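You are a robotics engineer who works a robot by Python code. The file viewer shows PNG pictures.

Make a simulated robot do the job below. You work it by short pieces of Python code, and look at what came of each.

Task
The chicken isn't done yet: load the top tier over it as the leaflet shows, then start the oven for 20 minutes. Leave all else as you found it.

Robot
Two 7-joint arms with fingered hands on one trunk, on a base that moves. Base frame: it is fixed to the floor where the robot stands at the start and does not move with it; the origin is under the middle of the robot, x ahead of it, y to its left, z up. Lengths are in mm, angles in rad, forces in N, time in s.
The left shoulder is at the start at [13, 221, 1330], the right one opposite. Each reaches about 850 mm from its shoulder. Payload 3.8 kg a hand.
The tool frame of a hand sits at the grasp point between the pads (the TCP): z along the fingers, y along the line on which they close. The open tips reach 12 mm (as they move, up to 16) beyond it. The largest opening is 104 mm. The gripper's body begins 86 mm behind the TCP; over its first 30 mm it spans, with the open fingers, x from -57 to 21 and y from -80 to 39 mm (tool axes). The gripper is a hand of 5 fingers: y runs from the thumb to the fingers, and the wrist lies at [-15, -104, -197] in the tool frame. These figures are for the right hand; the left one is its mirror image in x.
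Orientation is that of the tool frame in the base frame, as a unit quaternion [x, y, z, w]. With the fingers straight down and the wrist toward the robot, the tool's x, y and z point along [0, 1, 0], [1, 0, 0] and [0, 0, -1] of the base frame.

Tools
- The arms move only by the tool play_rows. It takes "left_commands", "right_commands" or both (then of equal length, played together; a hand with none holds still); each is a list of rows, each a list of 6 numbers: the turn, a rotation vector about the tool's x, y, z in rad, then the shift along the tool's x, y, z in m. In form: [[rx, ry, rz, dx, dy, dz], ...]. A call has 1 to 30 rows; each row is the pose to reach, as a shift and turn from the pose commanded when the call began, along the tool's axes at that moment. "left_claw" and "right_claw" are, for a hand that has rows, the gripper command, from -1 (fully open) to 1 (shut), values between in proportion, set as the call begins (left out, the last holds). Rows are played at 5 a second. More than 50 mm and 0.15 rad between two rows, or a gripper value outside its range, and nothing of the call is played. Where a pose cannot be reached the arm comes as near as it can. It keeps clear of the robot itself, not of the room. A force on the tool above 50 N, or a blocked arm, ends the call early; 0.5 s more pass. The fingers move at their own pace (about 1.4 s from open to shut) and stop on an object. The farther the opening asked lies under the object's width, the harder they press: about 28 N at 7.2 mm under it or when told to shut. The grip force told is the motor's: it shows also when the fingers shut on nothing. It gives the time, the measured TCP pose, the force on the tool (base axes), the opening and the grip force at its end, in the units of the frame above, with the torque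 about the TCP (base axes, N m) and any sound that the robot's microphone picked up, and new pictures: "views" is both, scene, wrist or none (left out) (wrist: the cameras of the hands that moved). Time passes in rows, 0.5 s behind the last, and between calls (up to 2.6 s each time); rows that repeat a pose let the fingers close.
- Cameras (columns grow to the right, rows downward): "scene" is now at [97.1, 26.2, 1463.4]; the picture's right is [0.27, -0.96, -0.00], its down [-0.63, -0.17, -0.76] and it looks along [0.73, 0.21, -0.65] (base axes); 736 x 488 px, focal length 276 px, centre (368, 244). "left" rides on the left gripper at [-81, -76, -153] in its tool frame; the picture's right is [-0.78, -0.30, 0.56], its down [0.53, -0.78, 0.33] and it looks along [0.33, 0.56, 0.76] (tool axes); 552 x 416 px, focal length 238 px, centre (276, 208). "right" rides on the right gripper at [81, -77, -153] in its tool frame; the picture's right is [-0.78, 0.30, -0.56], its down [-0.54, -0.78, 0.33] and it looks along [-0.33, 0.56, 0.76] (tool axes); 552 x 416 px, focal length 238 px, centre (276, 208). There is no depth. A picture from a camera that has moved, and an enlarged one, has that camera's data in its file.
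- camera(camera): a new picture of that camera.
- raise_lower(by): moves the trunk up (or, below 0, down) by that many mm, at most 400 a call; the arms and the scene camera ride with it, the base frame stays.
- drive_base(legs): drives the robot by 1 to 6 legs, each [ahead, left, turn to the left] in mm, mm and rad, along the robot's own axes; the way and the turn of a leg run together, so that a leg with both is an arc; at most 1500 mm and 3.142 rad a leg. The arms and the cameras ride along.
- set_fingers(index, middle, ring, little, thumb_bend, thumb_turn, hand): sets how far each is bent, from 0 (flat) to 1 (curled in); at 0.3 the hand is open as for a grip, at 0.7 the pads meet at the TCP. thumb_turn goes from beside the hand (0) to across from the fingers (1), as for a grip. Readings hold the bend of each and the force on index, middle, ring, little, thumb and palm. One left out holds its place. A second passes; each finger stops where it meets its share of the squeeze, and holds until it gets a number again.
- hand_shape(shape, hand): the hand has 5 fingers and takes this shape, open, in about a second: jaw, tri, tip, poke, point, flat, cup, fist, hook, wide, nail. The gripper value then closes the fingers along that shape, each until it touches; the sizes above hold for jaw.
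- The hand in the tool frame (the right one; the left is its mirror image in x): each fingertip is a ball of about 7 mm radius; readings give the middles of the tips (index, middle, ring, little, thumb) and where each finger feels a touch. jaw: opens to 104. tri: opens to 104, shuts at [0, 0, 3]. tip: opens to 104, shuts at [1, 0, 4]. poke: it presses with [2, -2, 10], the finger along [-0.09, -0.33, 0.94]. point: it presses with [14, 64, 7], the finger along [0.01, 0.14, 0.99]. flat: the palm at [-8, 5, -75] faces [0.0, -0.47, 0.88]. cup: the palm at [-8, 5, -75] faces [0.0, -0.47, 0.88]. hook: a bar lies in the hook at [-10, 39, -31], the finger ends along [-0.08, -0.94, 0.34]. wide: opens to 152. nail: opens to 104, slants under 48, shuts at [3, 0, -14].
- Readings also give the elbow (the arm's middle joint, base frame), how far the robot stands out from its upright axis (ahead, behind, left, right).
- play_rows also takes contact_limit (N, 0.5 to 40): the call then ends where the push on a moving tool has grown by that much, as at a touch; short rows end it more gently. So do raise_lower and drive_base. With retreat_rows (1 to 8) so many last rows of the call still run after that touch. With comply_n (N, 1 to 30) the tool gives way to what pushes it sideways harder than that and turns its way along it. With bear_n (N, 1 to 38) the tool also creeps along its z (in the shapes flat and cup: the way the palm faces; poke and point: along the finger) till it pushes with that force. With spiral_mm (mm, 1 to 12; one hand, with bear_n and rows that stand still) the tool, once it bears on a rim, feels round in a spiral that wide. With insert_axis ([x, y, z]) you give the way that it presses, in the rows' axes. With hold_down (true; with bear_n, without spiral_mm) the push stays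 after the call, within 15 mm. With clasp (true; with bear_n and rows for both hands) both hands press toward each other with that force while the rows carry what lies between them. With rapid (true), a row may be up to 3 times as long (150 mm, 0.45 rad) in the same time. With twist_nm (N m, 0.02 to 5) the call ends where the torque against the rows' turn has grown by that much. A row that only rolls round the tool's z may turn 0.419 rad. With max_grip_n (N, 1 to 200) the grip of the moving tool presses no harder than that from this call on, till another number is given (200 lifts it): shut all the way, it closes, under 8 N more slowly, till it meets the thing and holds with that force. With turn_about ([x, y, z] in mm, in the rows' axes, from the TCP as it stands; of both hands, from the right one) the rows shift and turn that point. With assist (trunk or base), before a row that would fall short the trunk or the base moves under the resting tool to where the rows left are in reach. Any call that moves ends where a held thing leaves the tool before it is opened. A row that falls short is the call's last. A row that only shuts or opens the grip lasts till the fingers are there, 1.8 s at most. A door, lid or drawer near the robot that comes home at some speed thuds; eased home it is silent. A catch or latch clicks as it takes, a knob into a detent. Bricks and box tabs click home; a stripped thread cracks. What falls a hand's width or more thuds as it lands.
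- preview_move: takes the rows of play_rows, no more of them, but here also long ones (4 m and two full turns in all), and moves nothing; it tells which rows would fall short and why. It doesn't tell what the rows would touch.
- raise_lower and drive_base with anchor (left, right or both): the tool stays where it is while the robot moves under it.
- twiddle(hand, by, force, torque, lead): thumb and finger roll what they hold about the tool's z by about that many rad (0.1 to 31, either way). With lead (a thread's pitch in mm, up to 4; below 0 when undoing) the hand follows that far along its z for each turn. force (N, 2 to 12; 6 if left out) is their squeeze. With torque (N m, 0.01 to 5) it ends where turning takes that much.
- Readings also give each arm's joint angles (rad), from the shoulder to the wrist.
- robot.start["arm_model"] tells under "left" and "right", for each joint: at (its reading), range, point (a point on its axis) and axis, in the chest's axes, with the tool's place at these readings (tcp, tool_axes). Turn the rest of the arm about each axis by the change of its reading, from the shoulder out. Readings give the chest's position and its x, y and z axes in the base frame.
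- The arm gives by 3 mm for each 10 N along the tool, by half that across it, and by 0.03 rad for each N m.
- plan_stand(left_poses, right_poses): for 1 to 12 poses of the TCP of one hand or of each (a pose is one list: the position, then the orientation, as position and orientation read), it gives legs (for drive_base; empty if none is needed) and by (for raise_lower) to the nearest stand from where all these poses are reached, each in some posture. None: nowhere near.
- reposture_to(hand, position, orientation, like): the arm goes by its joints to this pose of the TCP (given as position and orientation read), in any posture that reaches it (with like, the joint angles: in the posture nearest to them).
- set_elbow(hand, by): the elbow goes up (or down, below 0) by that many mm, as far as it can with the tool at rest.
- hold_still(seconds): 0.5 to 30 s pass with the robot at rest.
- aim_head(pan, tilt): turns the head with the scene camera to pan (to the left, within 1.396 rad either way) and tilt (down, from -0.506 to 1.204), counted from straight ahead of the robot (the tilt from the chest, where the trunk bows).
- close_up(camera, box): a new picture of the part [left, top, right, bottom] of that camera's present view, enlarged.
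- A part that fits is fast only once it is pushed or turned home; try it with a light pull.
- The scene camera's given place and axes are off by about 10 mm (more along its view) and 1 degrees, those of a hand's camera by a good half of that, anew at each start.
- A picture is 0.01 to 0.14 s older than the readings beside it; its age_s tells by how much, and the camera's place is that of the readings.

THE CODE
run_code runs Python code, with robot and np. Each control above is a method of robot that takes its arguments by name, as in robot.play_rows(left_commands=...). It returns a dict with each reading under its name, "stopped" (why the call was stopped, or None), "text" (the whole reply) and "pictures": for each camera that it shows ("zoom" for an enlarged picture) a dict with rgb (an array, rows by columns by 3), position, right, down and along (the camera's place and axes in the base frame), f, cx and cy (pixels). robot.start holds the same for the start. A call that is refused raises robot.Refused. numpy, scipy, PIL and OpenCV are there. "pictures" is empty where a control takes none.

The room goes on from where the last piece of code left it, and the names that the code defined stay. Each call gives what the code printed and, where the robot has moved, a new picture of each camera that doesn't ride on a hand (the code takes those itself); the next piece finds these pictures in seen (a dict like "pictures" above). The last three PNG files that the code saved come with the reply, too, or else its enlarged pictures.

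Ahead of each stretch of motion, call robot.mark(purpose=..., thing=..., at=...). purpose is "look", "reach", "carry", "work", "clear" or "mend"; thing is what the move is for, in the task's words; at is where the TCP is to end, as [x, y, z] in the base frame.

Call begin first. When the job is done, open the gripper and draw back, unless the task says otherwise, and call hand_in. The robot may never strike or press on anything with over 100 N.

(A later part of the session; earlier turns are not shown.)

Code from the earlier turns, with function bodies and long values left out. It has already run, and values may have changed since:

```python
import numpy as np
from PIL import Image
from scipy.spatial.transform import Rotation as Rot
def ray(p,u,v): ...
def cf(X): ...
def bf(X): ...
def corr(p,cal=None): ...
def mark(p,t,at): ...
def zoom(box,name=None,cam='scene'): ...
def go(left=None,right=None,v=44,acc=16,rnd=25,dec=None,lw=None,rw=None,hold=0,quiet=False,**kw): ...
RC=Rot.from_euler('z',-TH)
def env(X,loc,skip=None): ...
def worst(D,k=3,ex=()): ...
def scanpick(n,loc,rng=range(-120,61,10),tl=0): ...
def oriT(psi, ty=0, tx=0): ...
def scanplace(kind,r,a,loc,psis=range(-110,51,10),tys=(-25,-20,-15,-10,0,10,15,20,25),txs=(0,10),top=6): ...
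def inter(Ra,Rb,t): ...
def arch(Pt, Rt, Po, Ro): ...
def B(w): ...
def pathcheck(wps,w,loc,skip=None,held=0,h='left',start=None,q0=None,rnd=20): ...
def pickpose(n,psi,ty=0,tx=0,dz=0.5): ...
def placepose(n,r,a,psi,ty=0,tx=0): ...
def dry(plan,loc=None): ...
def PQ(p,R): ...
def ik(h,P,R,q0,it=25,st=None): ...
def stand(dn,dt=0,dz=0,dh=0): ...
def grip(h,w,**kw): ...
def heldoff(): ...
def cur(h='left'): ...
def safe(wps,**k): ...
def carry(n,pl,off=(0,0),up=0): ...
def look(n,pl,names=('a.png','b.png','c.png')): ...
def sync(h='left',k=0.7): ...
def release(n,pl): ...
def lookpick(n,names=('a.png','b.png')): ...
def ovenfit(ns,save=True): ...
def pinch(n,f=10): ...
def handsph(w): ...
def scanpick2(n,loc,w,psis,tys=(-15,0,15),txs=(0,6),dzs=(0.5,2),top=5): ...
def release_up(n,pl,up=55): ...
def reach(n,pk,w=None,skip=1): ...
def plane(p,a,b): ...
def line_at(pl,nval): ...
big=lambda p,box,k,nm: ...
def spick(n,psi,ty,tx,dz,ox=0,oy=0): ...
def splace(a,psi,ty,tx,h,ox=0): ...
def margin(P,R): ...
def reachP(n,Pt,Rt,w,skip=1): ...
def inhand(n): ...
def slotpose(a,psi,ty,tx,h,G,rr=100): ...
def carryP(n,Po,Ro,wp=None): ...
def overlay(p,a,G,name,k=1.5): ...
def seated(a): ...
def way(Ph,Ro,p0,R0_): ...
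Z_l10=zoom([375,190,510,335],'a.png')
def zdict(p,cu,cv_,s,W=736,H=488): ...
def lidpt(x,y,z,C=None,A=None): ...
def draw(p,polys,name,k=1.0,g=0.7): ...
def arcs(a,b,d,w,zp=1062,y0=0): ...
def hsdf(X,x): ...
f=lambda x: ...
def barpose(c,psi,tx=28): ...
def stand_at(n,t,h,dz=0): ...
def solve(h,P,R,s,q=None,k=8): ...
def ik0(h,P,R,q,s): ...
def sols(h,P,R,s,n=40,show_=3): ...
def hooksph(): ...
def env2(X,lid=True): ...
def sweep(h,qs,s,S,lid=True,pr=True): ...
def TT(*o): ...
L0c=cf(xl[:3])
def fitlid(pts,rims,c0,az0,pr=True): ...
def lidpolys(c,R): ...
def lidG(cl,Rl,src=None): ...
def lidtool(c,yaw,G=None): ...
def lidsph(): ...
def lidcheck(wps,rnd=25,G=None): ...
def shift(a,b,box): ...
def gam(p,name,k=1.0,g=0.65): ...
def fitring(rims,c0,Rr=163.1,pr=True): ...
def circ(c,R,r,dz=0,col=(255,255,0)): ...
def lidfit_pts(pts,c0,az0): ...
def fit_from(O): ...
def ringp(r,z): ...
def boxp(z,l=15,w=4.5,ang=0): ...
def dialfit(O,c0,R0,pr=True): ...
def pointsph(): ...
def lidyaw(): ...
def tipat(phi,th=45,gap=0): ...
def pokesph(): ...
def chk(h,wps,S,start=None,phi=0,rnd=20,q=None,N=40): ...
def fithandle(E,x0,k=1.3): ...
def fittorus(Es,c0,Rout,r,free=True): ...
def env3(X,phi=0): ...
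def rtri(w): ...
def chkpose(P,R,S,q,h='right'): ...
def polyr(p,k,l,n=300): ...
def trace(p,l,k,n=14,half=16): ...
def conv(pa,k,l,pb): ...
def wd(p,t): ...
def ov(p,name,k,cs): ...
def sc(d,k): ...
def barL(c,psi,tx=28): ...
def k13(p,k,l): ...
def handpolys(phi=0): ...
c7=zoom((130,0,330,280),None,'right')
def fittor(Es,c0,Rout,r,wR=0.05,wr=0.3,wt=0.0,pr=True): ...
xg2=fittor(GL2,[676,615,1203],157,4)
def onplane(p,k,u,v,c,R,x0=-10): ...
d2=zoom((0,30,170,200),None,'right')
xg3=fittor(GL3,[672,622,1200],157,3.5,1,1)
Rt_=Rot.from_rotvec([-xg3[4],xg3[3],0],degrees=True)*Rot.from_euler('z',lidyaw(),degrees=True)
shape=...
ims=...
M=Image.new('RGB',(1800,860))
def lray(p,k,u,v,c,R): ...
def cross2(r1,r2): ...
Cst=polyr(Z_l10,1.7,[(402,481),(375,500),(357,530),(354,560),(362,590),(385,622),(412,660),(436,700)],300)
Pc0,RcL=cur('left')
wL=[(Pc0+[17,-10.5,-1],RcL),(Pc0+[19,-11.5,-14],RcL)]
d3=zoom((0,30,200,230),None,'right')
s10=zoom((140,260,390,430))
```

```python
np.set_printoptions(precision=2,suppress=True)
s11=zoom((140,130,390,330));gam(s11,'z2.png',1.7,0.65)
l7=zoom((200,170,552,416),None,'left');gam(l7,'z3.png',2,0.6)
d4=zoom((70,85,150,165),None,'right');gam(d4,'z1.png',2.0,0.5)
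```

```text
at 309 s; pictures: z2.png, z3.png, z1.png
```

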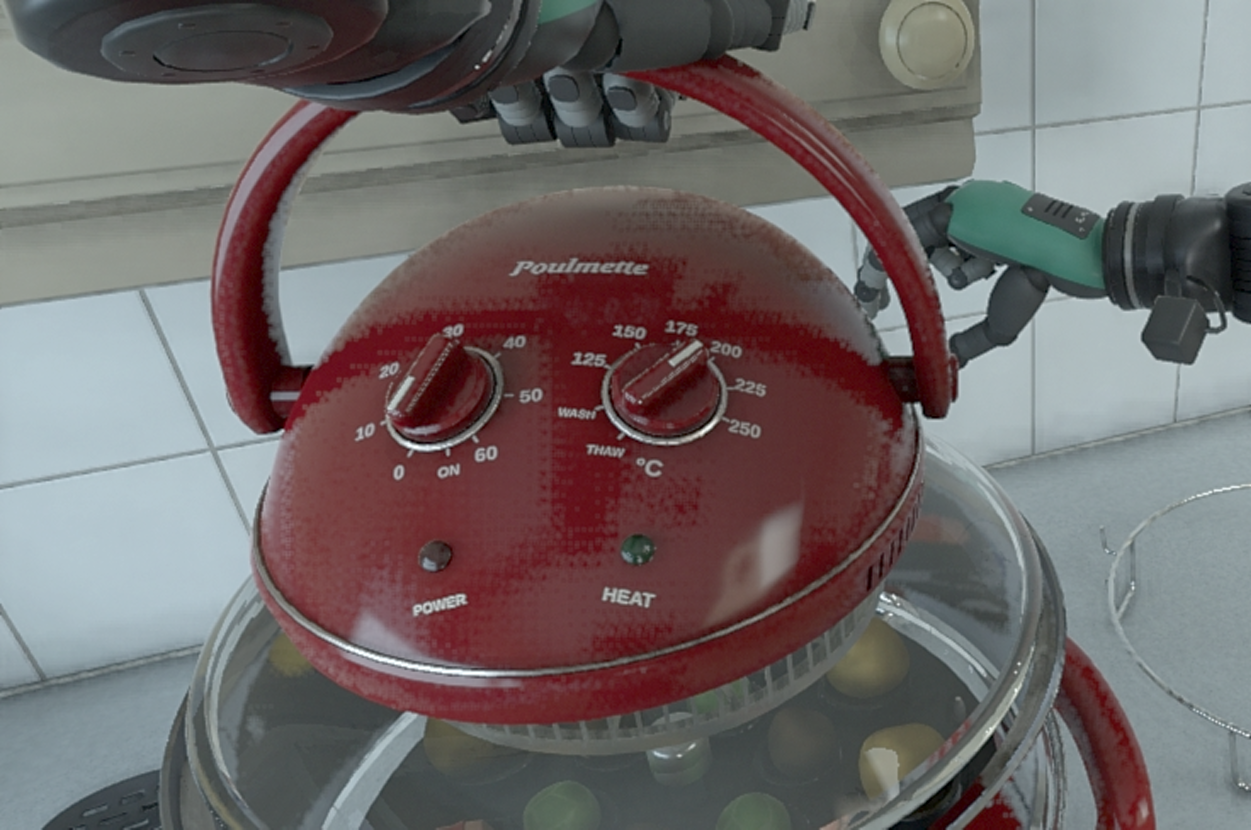

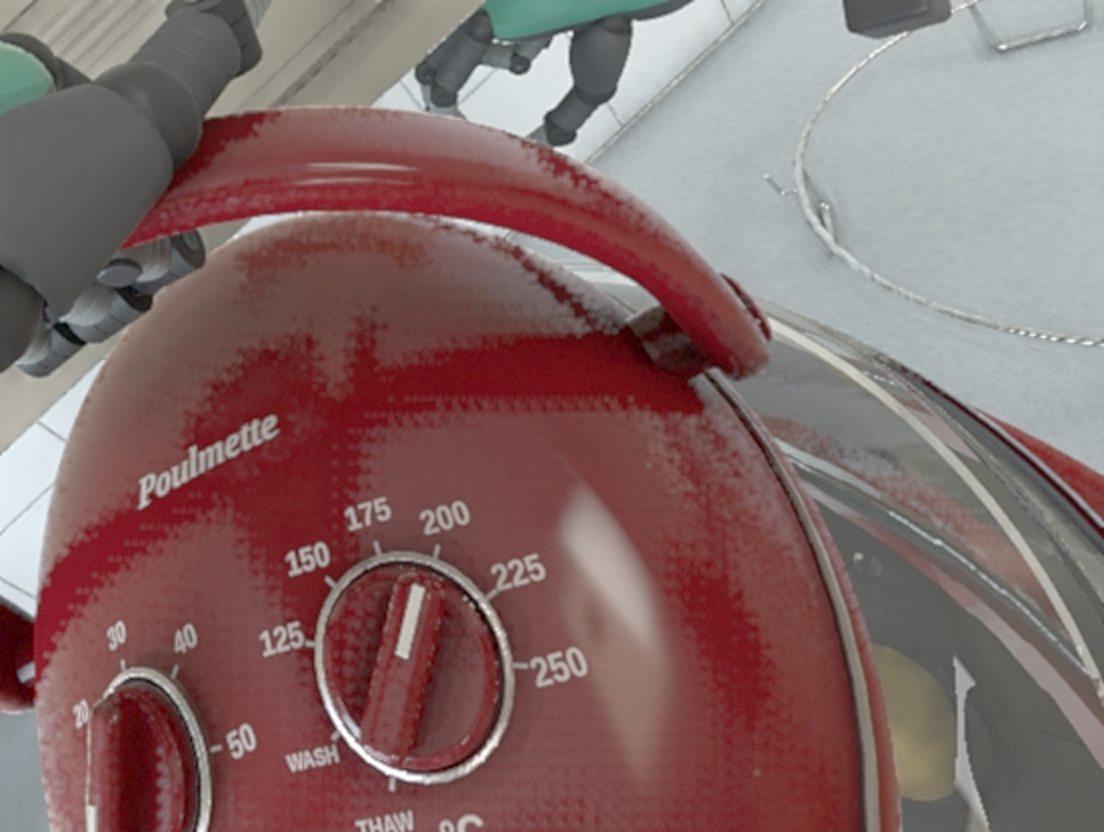

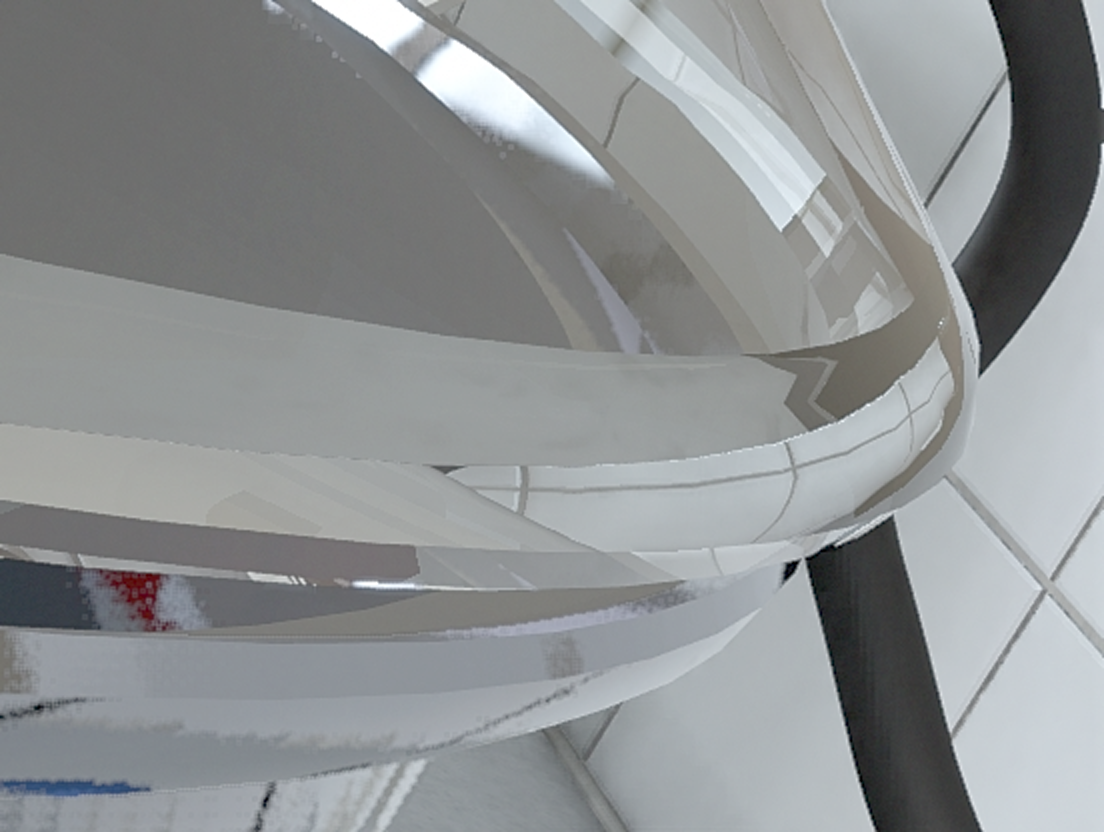

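```python
GL4=[(s10,1.7,[(178,42),(135,110),(110,185),(110,255),(135,320),(190,385),(270,435),(380,462),(500,467),(640,452),(780,412),(900,355),(1010,270),(1090,170),(1120,80),(1118,20)]),(s11,1.7,[(925,433),(975,465),(1020,515)]),
(d3,2.2,[(693,410),(682,460),(640,490),(560,510),(420,512),(230,497),(60,472)])]
RG4=[(s10,1.7,[(108,180),(85,240),(78,300),(92,380),(130,440),(200,495),(350,543),(480,550),(1120,205),(1143,120),(1138,55)]),(s11,1.7,[(1035,535),(1058,585),(1066,630)]),(d3,2.2,[(605,510),(570,543),(500,572),(400,595),(250,603),(60,603)]),(l7,2,[(920,378),(990,425),(1080,500)])]
xg4=fittor(GL4,[692,608,1186],157,3.5,1,1);xr4=fittor(RG4,[678,613,1177],164,4,1,1)
cl,Rl=fitlid([(s11,sc(dict(led=(435,556),led2=(638,550),L0=(399,472),L10=(365,432),L20=(388,371),L40=(514,342),L50=(530,395),L60=(486,454),temp=(665,393)),1.7)),
 (l7,sc(dict(L30=(116,637),L40=(184,640),L50=(242,745),temp=(415,666)),2.0))],[],[696,611,1188],-110)
```

```text
c [ 690.16  610.39 1187.14] normal [-1.52 -1.13] R,r [157.76   3.88] rms 0.78 [ 1.3  0.  -0.5 -0.5 -0.4  0.5  1.5  0.9  0.1 -0.  -0.3 -0.5 -1.3 -0.3  1.2  2.6 -0.2 -0.3 -0.1  0.6 -0.1 -0.5 -0.1  0.1  0.4  0.4  0.8  0.4 -0.  -0. ]
c [ 677.75  612.75 1176.71] normal [1.13 0.  ] R,r [164.43   4.39] rms 0.64 [ 0.5 -0.  -0.5 -0.1  0.2  0.4  0.2 -0.  -0.8 -0.4  0.2 -0.5 -1.  -0.3  0.4 -0.5 -0.7  0.1  0.3  0.9  1.   1.3  1.9  0.4  0.4  0.   0. ]
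lid [ 692.28  613.86 1189.05] az -107.8 normal deg [-2.59 -3.76] res [-0.09 -1.49  0.07  1.02  0.71  0.31 -0.41 -0.36  0.   -0.28  0.39  0.59  0.68  0.21  0.89  0.13 -0.13 -0.18  0.23  0.65 -0.04  0.63 -0.59 -0.9  -2.57  0.54]
at 309 s; pictures: none, as the robot has not moved
```

```python
np.set_printoptions(precision=1,suppress=True)
Pc1,_=cur('left');wL=[(Pc1+[6,1,-11],RcL)]
mark('carry','oven lid',bf(wL[-1][0]))
r=go(left=B(wL),v=3,acc=2,hold=1)
d5=zoom((0,30,200,230),None,'right');gam(d5,'z1.png',2.2,0.55)
s12=zoom((140,260,390,430));gam(s12,'z2.png',1.7,0.65)
```

```text
left err [-3.1  0.3  5.3] ang 0.015
t 311.2 stopped: None
left cf [ 703.9  582.4 1335.2] psi -19.0 tilt 27.4 F [-2.1, 1.0, -11.3] T [-0.85, -0.33, -0.15] w 2.3 ff [10.1, 9.6, 6.9, 4.6, 18.3, 0.0] elb [ 435.   972.6 1454.9] q [2.028, 0.424, -1.676, 1.798, 0.925, -1.059, 1.326]
  > left_touch: [[-9.0, -2.2, -58.9], [9.9, -2.3, -62.1], [25.8, -4.0, -63.3], [45.3, -3.3, -58.8], [-20.6, -8.2, -70.6]]
at 311 s; pictures: scene, z1.png, z2.png
```

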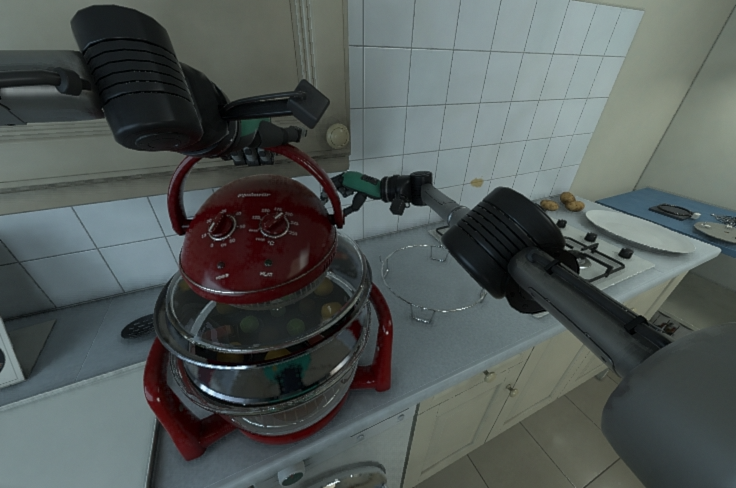

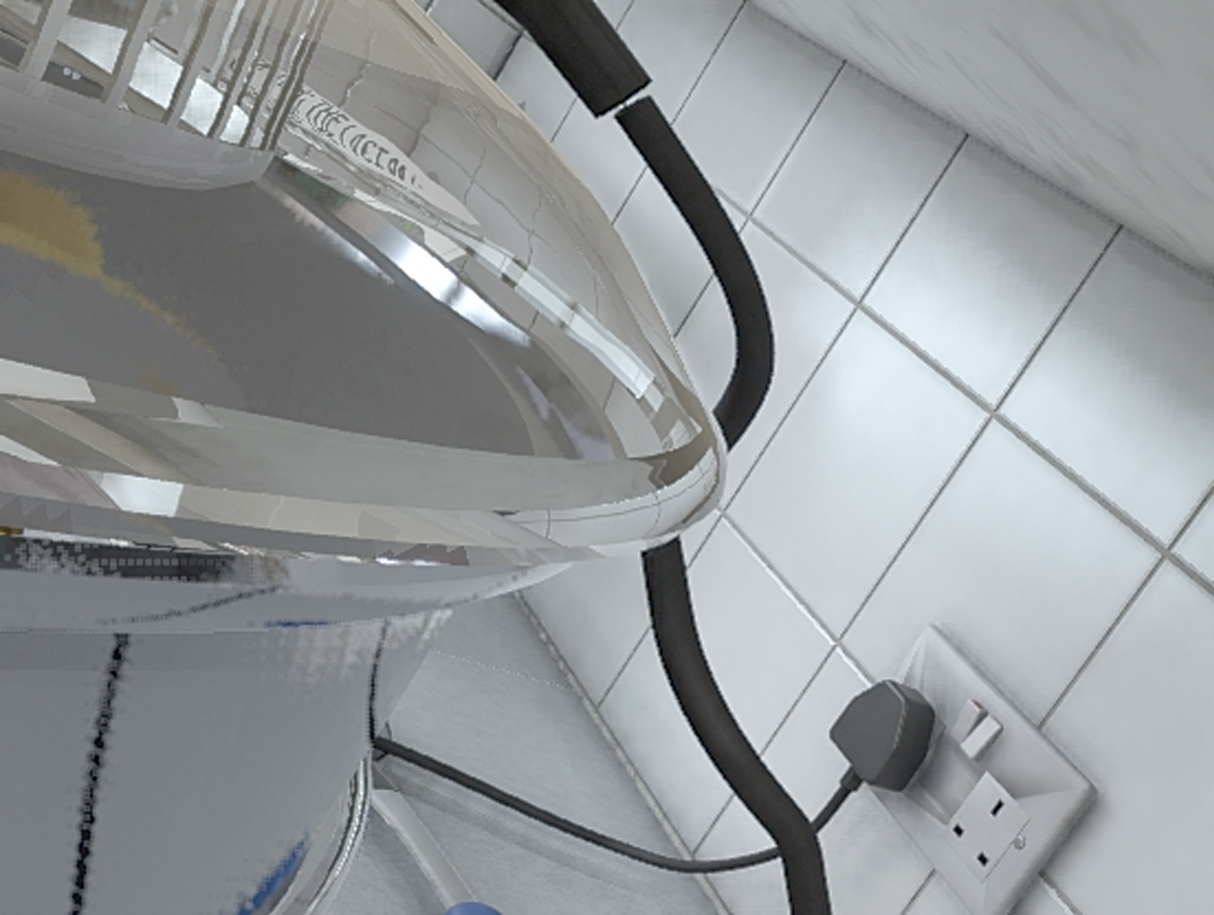

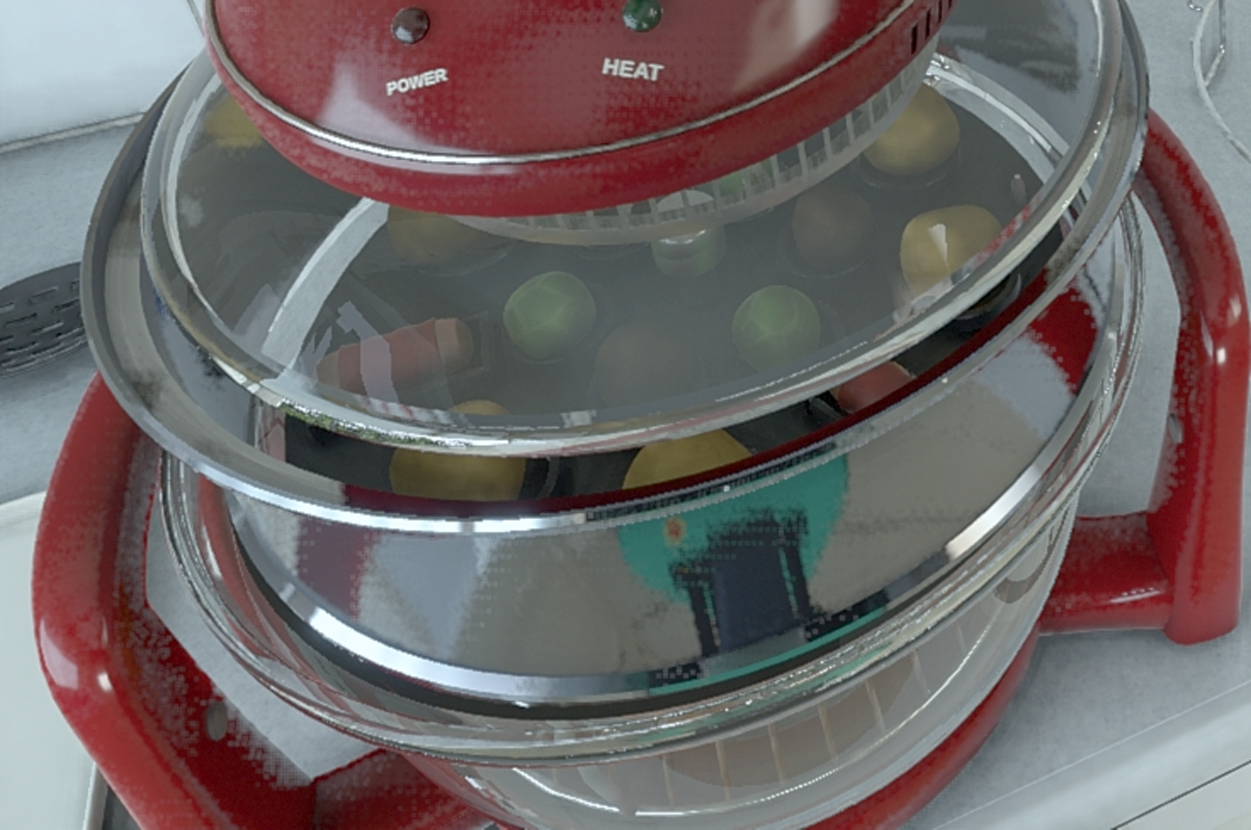

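```python
Pc2,_=cur('left');wL=[(Pc2+[-15,5,0.5],RcL)]
mark('carry','oven lid',bf(wL[-1][0]))
r=go(left=B(wL),v=4,acc=2,hold=1)
d6=zoom((0,30,200,230),None,'right');gam(d6,'z1.png',2.2,0.55)
s13=zoom((140,260,390,430));gam(s13,'z2.png',1.7,0.65)
```

```text
left err [-0.9 -1.   3.8] ang 0.013
t 313.3 stopped: None
left cf [ 691.2  586.1 1334.2] psi -19.0 tilt 27.4 F [1.9, -0.1, -16.4] T [-0.73, -0.28, -0.07] w 2.1 ff [10.7, 9.4, 8.5, 4.3, 15.6, 0.0] elb [ 433.5  977.9 1454.6] q [2.039, 0.452, -1.67, 1.859, 0.925, -1.093, 1.349]
  > left_touch: [[-8.7, -1.5, -59.4], [9.2, -0.9, -62.1], [27.0, -5.1, -64.0], [45.4, -3.4, -58.3], [-22.2, -5.4, -69.6]]
at 313 s; pictures: scene, z1.png, z2.png
```

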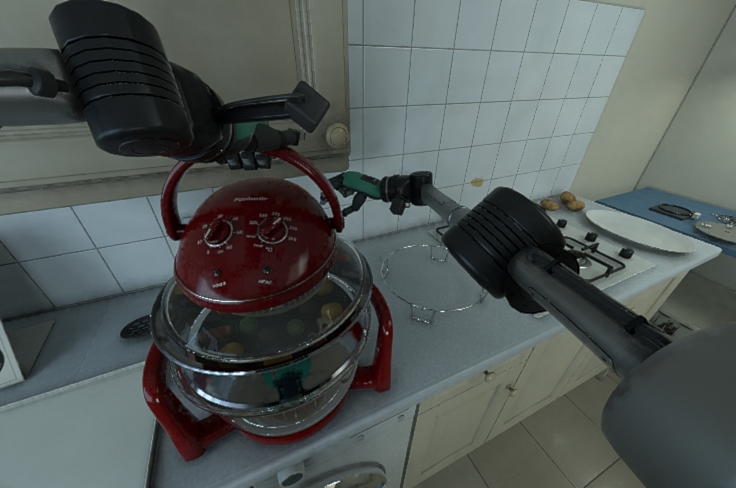

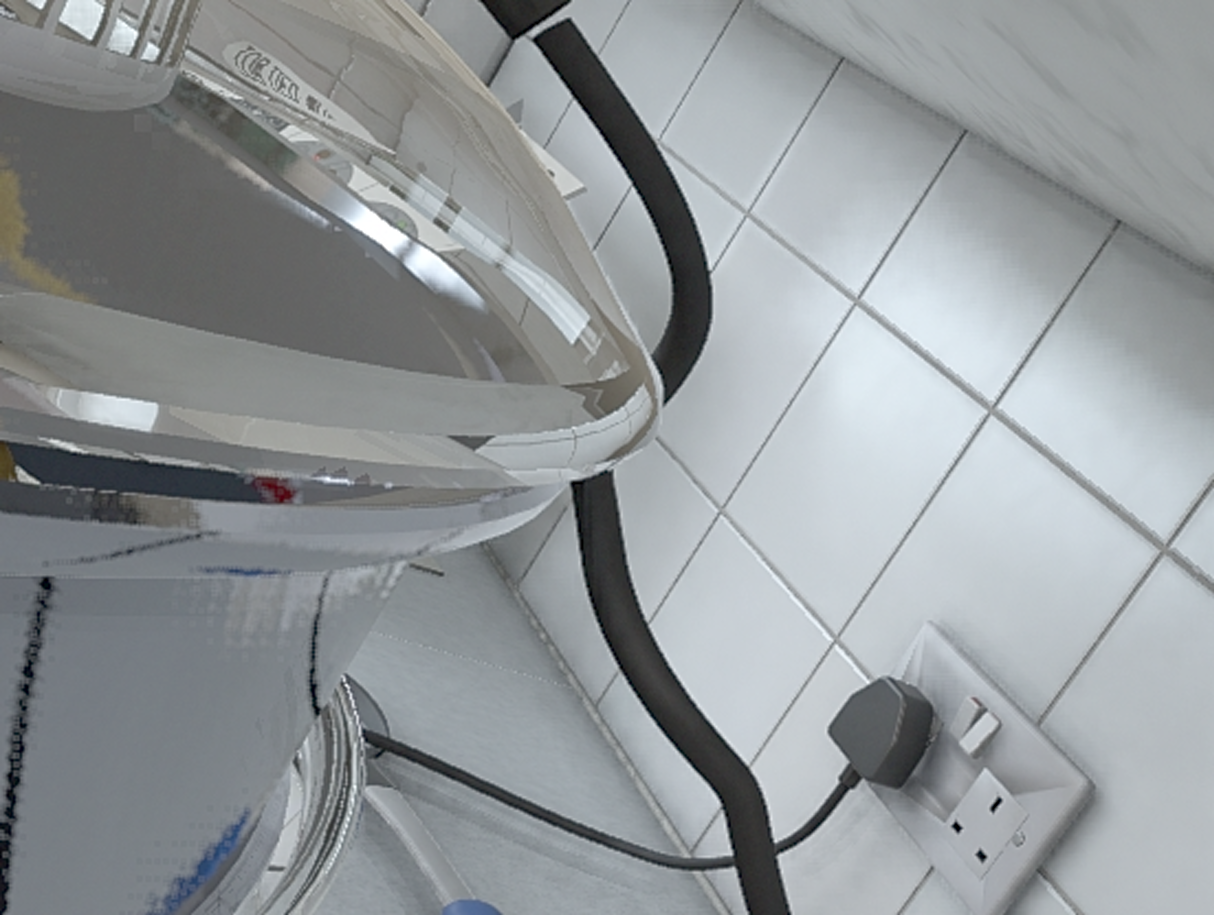

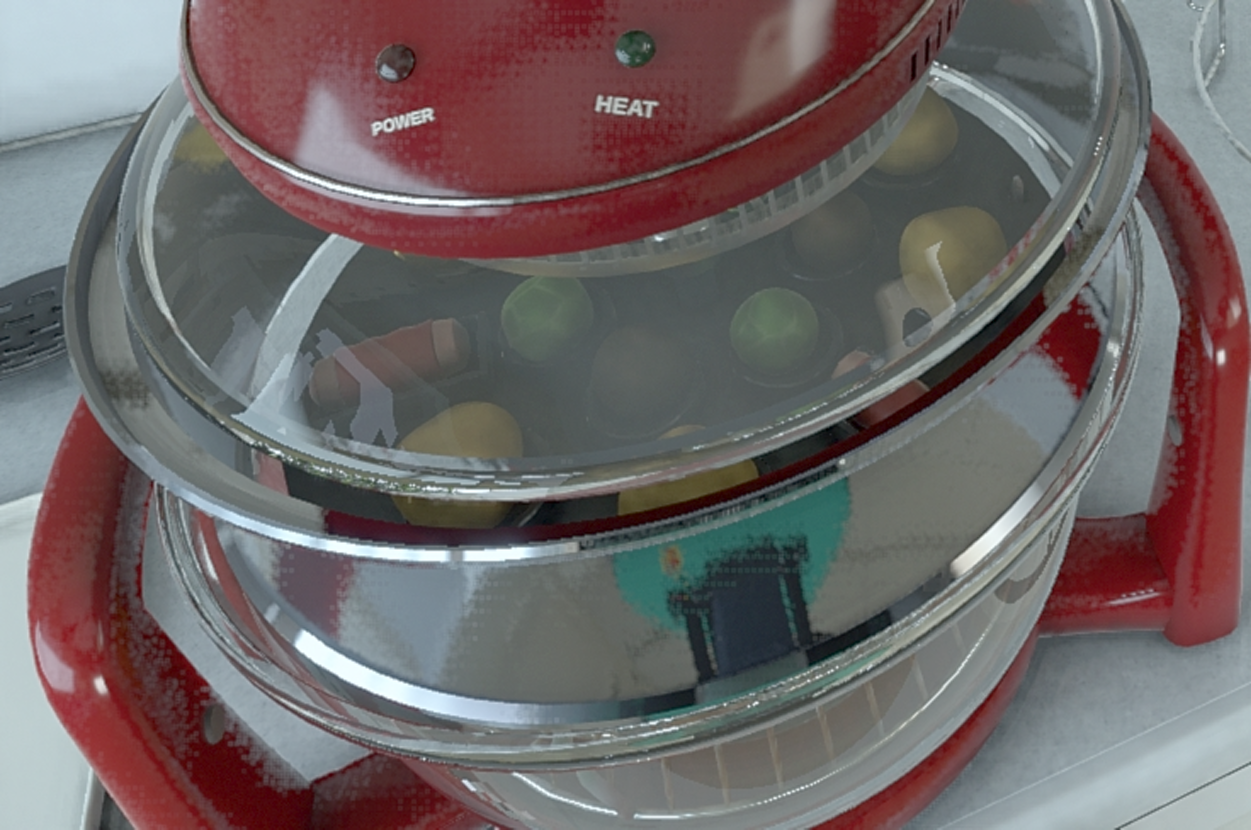

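```python
np.set_printoptions(precision=2,suppress=True)
d7=zoom((70,85,150,165),None,'right');gam(d7,'z1.png',2.0,0.5)
s14=zoom((140,130,390,330));gam(s14,'z2.png',1.7,0.65)
d8=zoom((0,130,140,310),None,'right');gam(d8,'z3.png',2.0,0.55)
```

```text
at 313 s; pictures: z1.png, z2.png, z3.png
```

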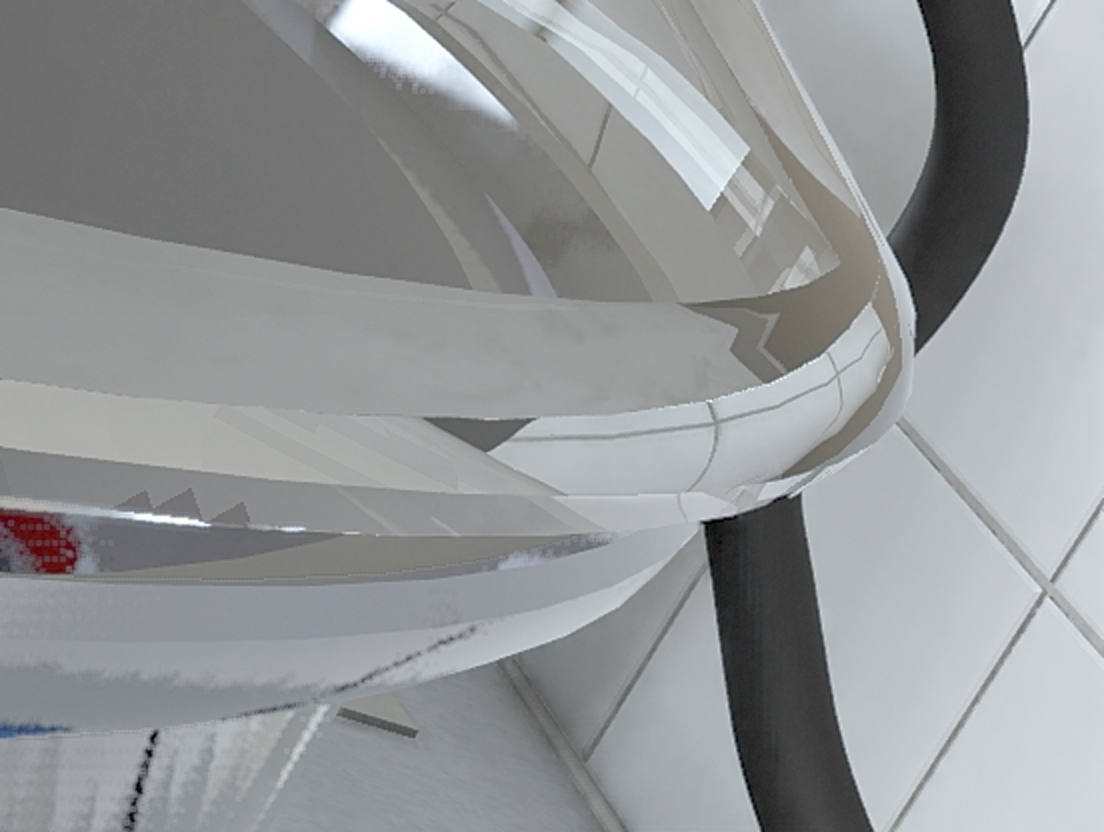

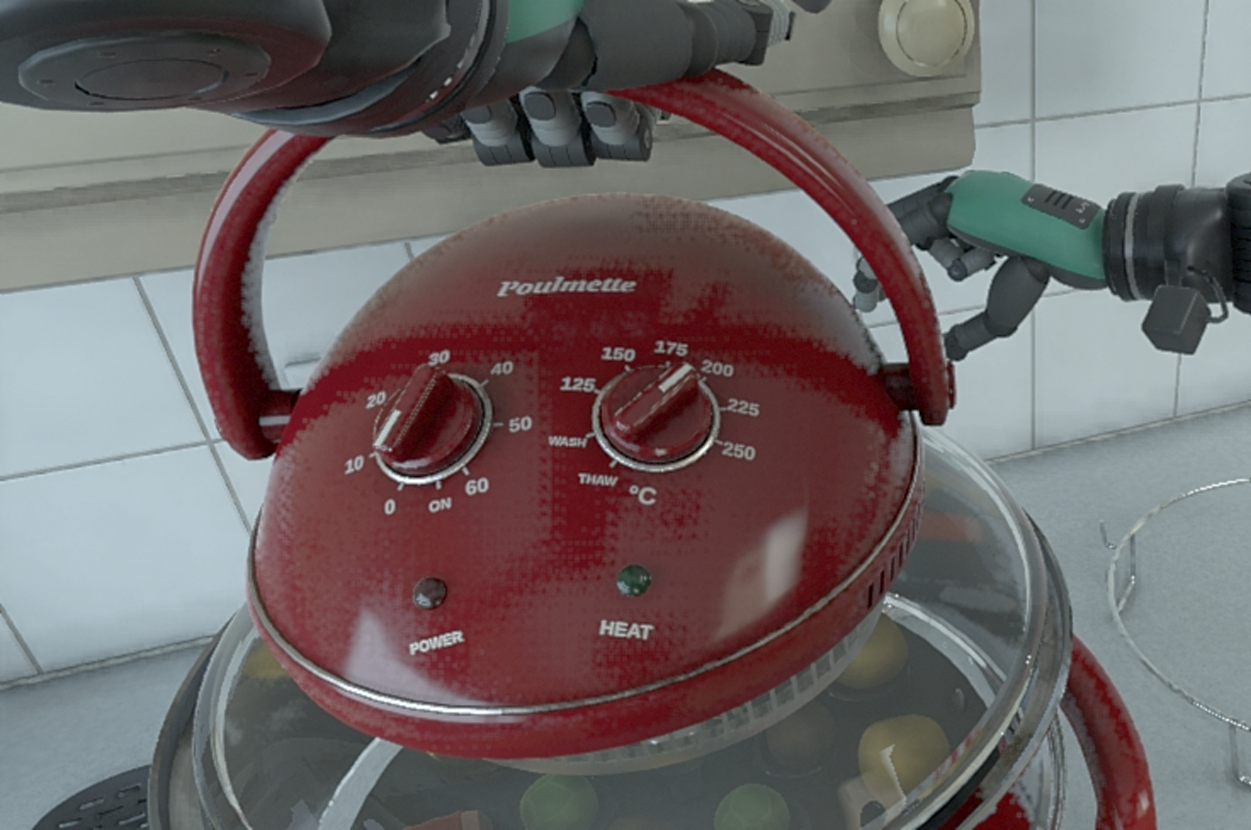

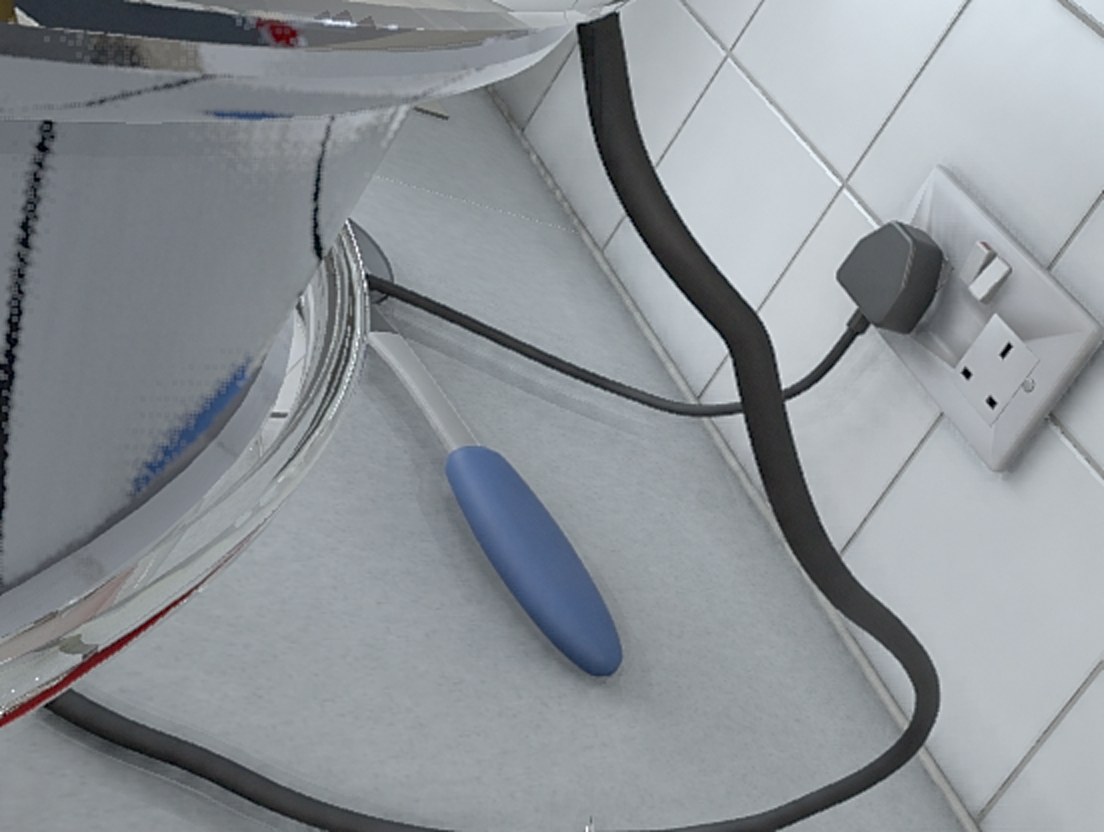

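```python
GL5=[(s13,1.7,[(178,80),(140,135),(118,210),(120,280),(145,350),(200,418),(280,468),(390,497),(510,501),(650,487),(790,445),(910,385),(1015,295),(1090,190),(1122,90),(1120,20)]),(s14,1.7,[(935,430),(985,465),(1028,515)]),
(d6,2.2,[(663,410),(650,447),(610,470),(540,484),(420,486),(230,473),(60,450)]),(d7,2,[(914,330),(905,405),(850,460),(750,510),(600,535),(400,533)])]
RG5=[(s13,1.7,[(140,120),(100,180),(72,250),(66,320),(82,395),(125,455),(200,512),(350,555),(480,561),(1125,215),(1150,130),(1145,60)]),(s14,1.7,[(1042,535),(1064,585),(1072,630)]),(d6,2.2,[(560,490),(525,522),(460,548),(360,568),(220,576),(60,574)]),(d7,2,[(695,525),(620,605),(500,662),(330,702),(150,730)])]
BW5=[(s13,1.7,[(143,500),(165,570),(215,645),(300,712),(420,760),(560,768),(720,737),(880,668),(1010,570),(1095,455),(1138,330),(1142,240)]),(d8,2,[(352,225),(368,280),(368,340),(350,410),(305,480),(235,555),(130,640),(30,705)])]
xg5=fittor(GL5,[680,610,1186],157.6,3.9,3,3);xr5=fittor(RG5,[669,614,1177],164.4,4.4,3,3);xb5=fittor(BW5,[670,616,1090],166,4,0.3,1)
print('offset',xg5[:3]-xr5[:3],'rel tilt',xg5[3:5]-xr5[3:5],'ring-bowl',xr5[:3]-xb5[:3],xr5[3:5]-xb5[3:5])
```

```text
c [ 683.45  609.6  1180.59] normal [-2.93  0.93] R,r [157.55   4.02] rms 0.59 [-0.1  0.9  0.1 -0.6 -0.7  0.   0.6  0.3 -0.5  0.1  0.3  0.5 -1.1 -2.  -1.1  0.5  0.8  0.1  0.4 -0.1 -0.1 -0.3 -0.1  0.2  0.8  0.9  0.1 -0.3 -0.8 -0.2  0.2
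  0.1 -0.2  0.4 -0.   0. ]
c [ 670.18  613.18 1176.5 ] normal [ 1.3  -0.27] R,r [164.     4.44] rms 0.46 [ 0.5 -0.  -0.4 -0.8 -0.2 -0.1  0.5 -0.  -0.2 -0.7 -0.2  0.2  0.7 -0.4 -0.1 -0.2 -0.5 -0.5  0.1  0.5  0.8  0.1 -0.4 -0.4 -0.2  0.4 -1.2  0.1  0.  -0. ]
c [ 671.59  617.07 1092.21] normal [-0.11 -1.59] R,r [166.47   4.15] rms 0.72 [ 1.2 -0.2 -0.9 -0.6  0.8  0.7  0.1  0.   0.  -0.9 -0.6  2.6  0.1  0.1 -0.2 -0.1 -0.4 -0.2  0.3  0.6  0.1  0.1 -0.  -0. ]
offset [13.27 -3.57  4.08] rel tilt [-4.23  1.2 ] ring-bowl [-1.41 -3.9  84.29] [1.41 1.32]
at 313 s; pictures: none, as the robot has not moved
```

```python
np.set_printoptions(precision=1,suppress=True)
Pc3,_=cur('left');print(Pc3)
wL=[([695,584,1349],RcL),([681,584.5,1350],RcL),([680.5,585.5,1340],RcL)]
mark('carry','oven lid',bf(wL[-1][0]))
r=go(left=B(wL),v=6,acc=3,dec=1.5,rnd=4,hold=1)
d9=zoom((0,30,200,230),None,'right');gam(d9,'z1.png',2.2,0.55)
s15=zoom((140,260,390,430));gam(s15,'z2.png',1.7,0.65)
```

```text
[ 692.   587.1 1330.4]
left err [ 0.3 -0.2  0.7] ang 0.005
t 316.0 stopped: None
left cf [ 680.8  585.3 1340.7] psi -19.2 tilt 27.8 F [0.2, 0.0, -21.9] T [-0.51, -0.58, -0.04] w 1.6 ff [12.3, 9.9, 7.6, 2.9, 11.1, 0.0] elb [ 430.   979.1 1458.9] q [2.059, 0.452, -1.66, 1.885, 0.932, -1.119, 1.36]
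  > left_touch: [[-8.4, -2.2, -59.0], [9.0, -2.1, -63.2], [26.4, -4.8, -65.1], [43.8, -4.1, -59.8], [-20.6, -7.9, -71.2]]
at 316 s; pictures: scene, z1.png, z2.png
```

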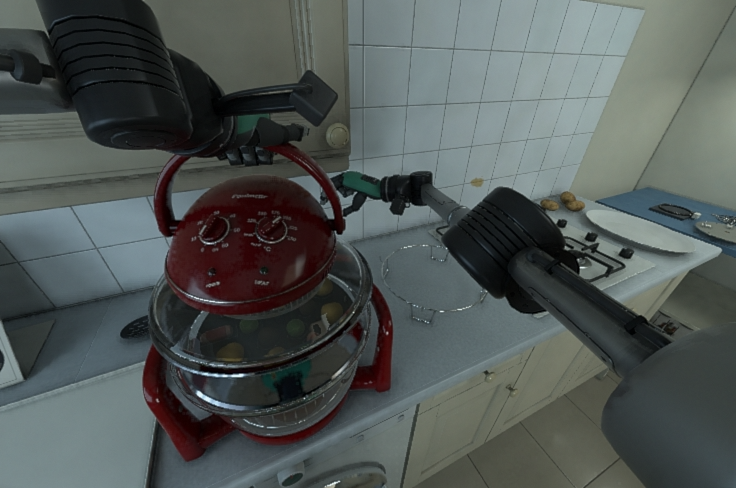

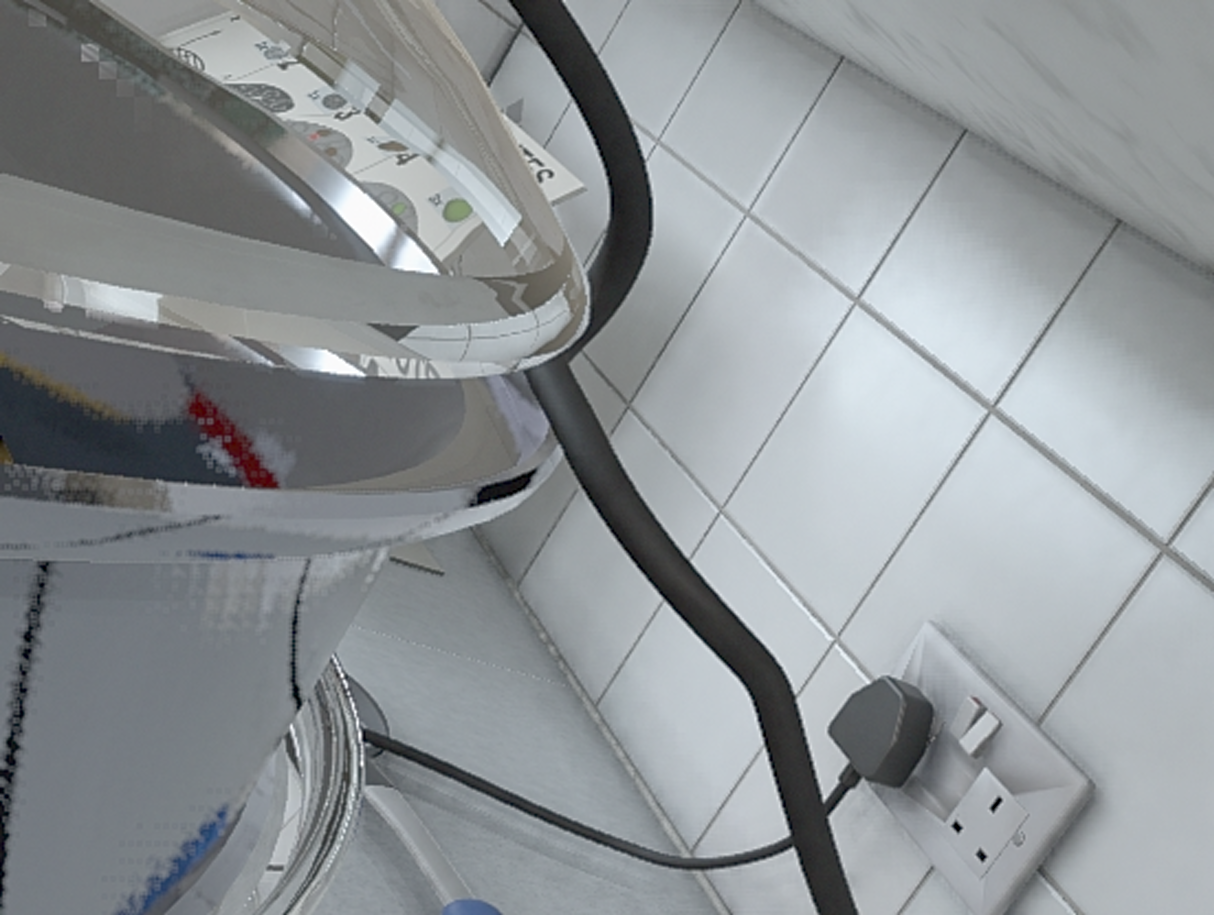

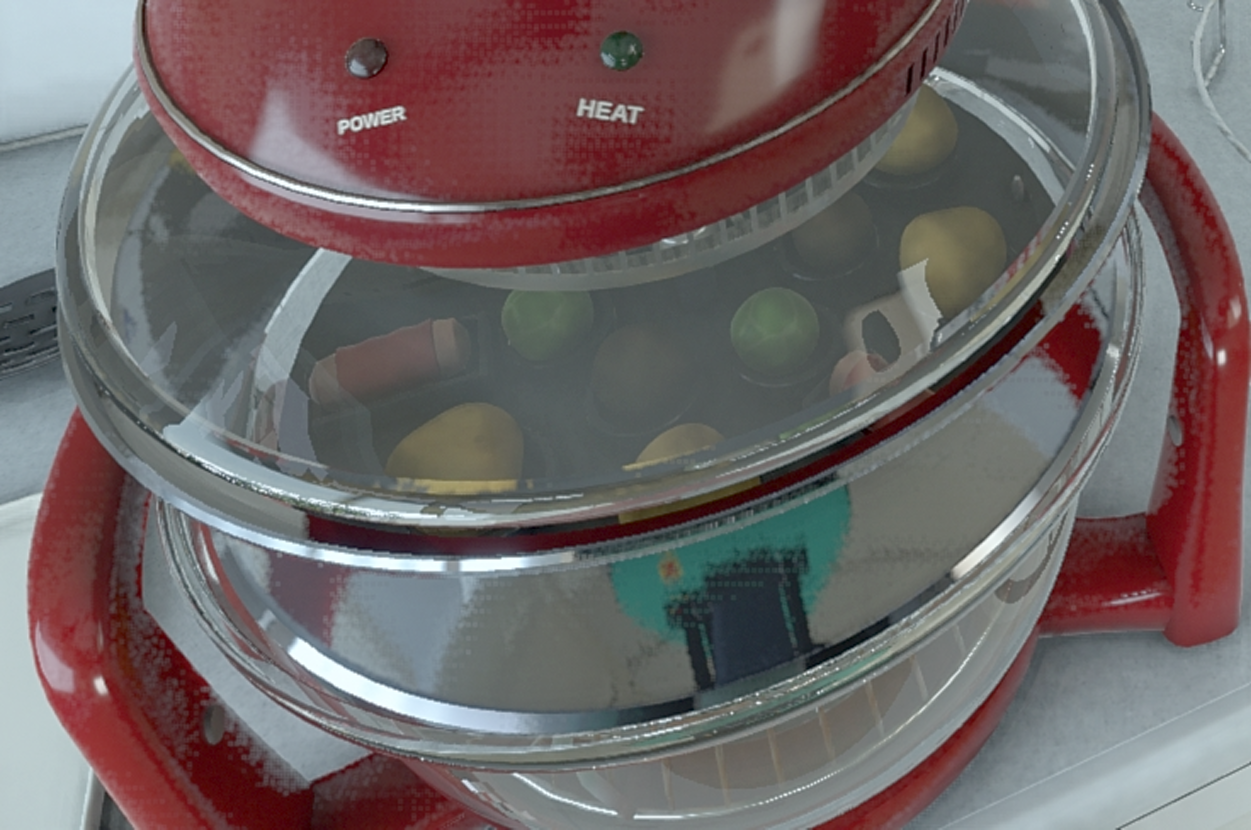

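```python
np.set_printoptions(precision=2,suppress=True)
GL6=[(s15,1.7,[(130,68),(85,135),(58,220),(58,290),(85,365),(150,440),(240,495),(360,522),(490,528),(640,510),(790,462),(910,397),(1015,305),(1085,195),(1112,90),(1105,20)]),
(d9,2.2,[(590,305),(578,338),(540,365),(470,378),(380,378),(230,362),(60,335)])]
RG6=[(s15,1.7,[(62,350),(80,410),(120,468),(195,523),(340,566),(470,573),(1125,220),(1151,135),(1146,60),(1128,15)]),(d9,2.2,[(556,468),(520,500),(450,530),(350,552),(220,561),(60,560)])]
xg6=fittor(GL6,[670,614,1186],157.6,3.9,3,3);xr6=fittor(RG6,[669,614,1177],164.2,4.4,3,3)
print('offset',xg6[:3]-xr6[:3],'rel tilt',xg6[3:5]-xr6[3:5])
```

```text
c [ 672.38  618.32 1187.9 ] normal [-3.02 -1.56] R,r [156.98   3.95] rms 0.75 [ 0.4  0.2 -0.4 -0.6 -0.6 -0.2  0.7 -0.1 -0.1  0.2  0.3  0.1 -0.9 -2.1 -0.5  1.7 -0.2 -0.8 -0.6 -0.2  0.1  0.3  0.6 -1.8  0.1 -0.  -0. ]
c [ 668.25  614.02 1175.87] normal [1.66 0.52] R,r [164.16   4.43] rms 0.53 [-0.1 -0.2  0.1  0.3 -0.  -0.  -0.5 -0.1  0.1  0.3  0.5 -1.2 -1.2 -0.1  0.7  1.3 -0.1  0.1  0.   0. ]
offset [ 4.12  4.3  12.03] rel tilt [-4.68 -2.07]
at 316 s; pictures: none, as the robot has not moved
```

```python
np.set_printoptions(precision=1,suppress=True)
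Pc4,_=cur('left')
wL=[(Pc4+[-2.5,-2.5,-1.5],RcL),(Pc4+[0,3,-7],RcL),(Pc4+[1,7,-13.5],RcL)]
mark('carry','oven lid',bf(wL[-1][0]))
r=go(left=B(wL),v=3,acc=2,rnd=1.5,hold=1)
d10=zoom((0,30,200,230),None,'right');gam(d10,'z1.png',2.2,0.55)
s16=zoom((140,260,390,430));gam(s16,'z2.png',1.7,0.65)
```

```text
left err [-1.1 -0.8  9.4] ang 0.016
t 318.5 stopped: None
left cf [ 680.4  591.7 1335.9] psi -19.1 tilt 27.2 F [1.6, -3.2, -6.0] T [-0.5, 0.06, 0.1] w 1.6 ff [9.8, 8.3, 6.5, 2.7, 21.6, 0.0] elb [ 427.4  988.4 1457.7] q [2.056, 0.469, -1.67, 1.897, 0.935, -1.112, 1.36]
  > left_touch: [[-9.3, -2.4, -60.8], [9.2, -1.9, -63.3], [26.2, -4.6, -65.3], [43.8, -4.2, -59.1], [-21.3, -7.3, -70.9]]
at 318 s; pictures: scene, z1.png, z2.png
```

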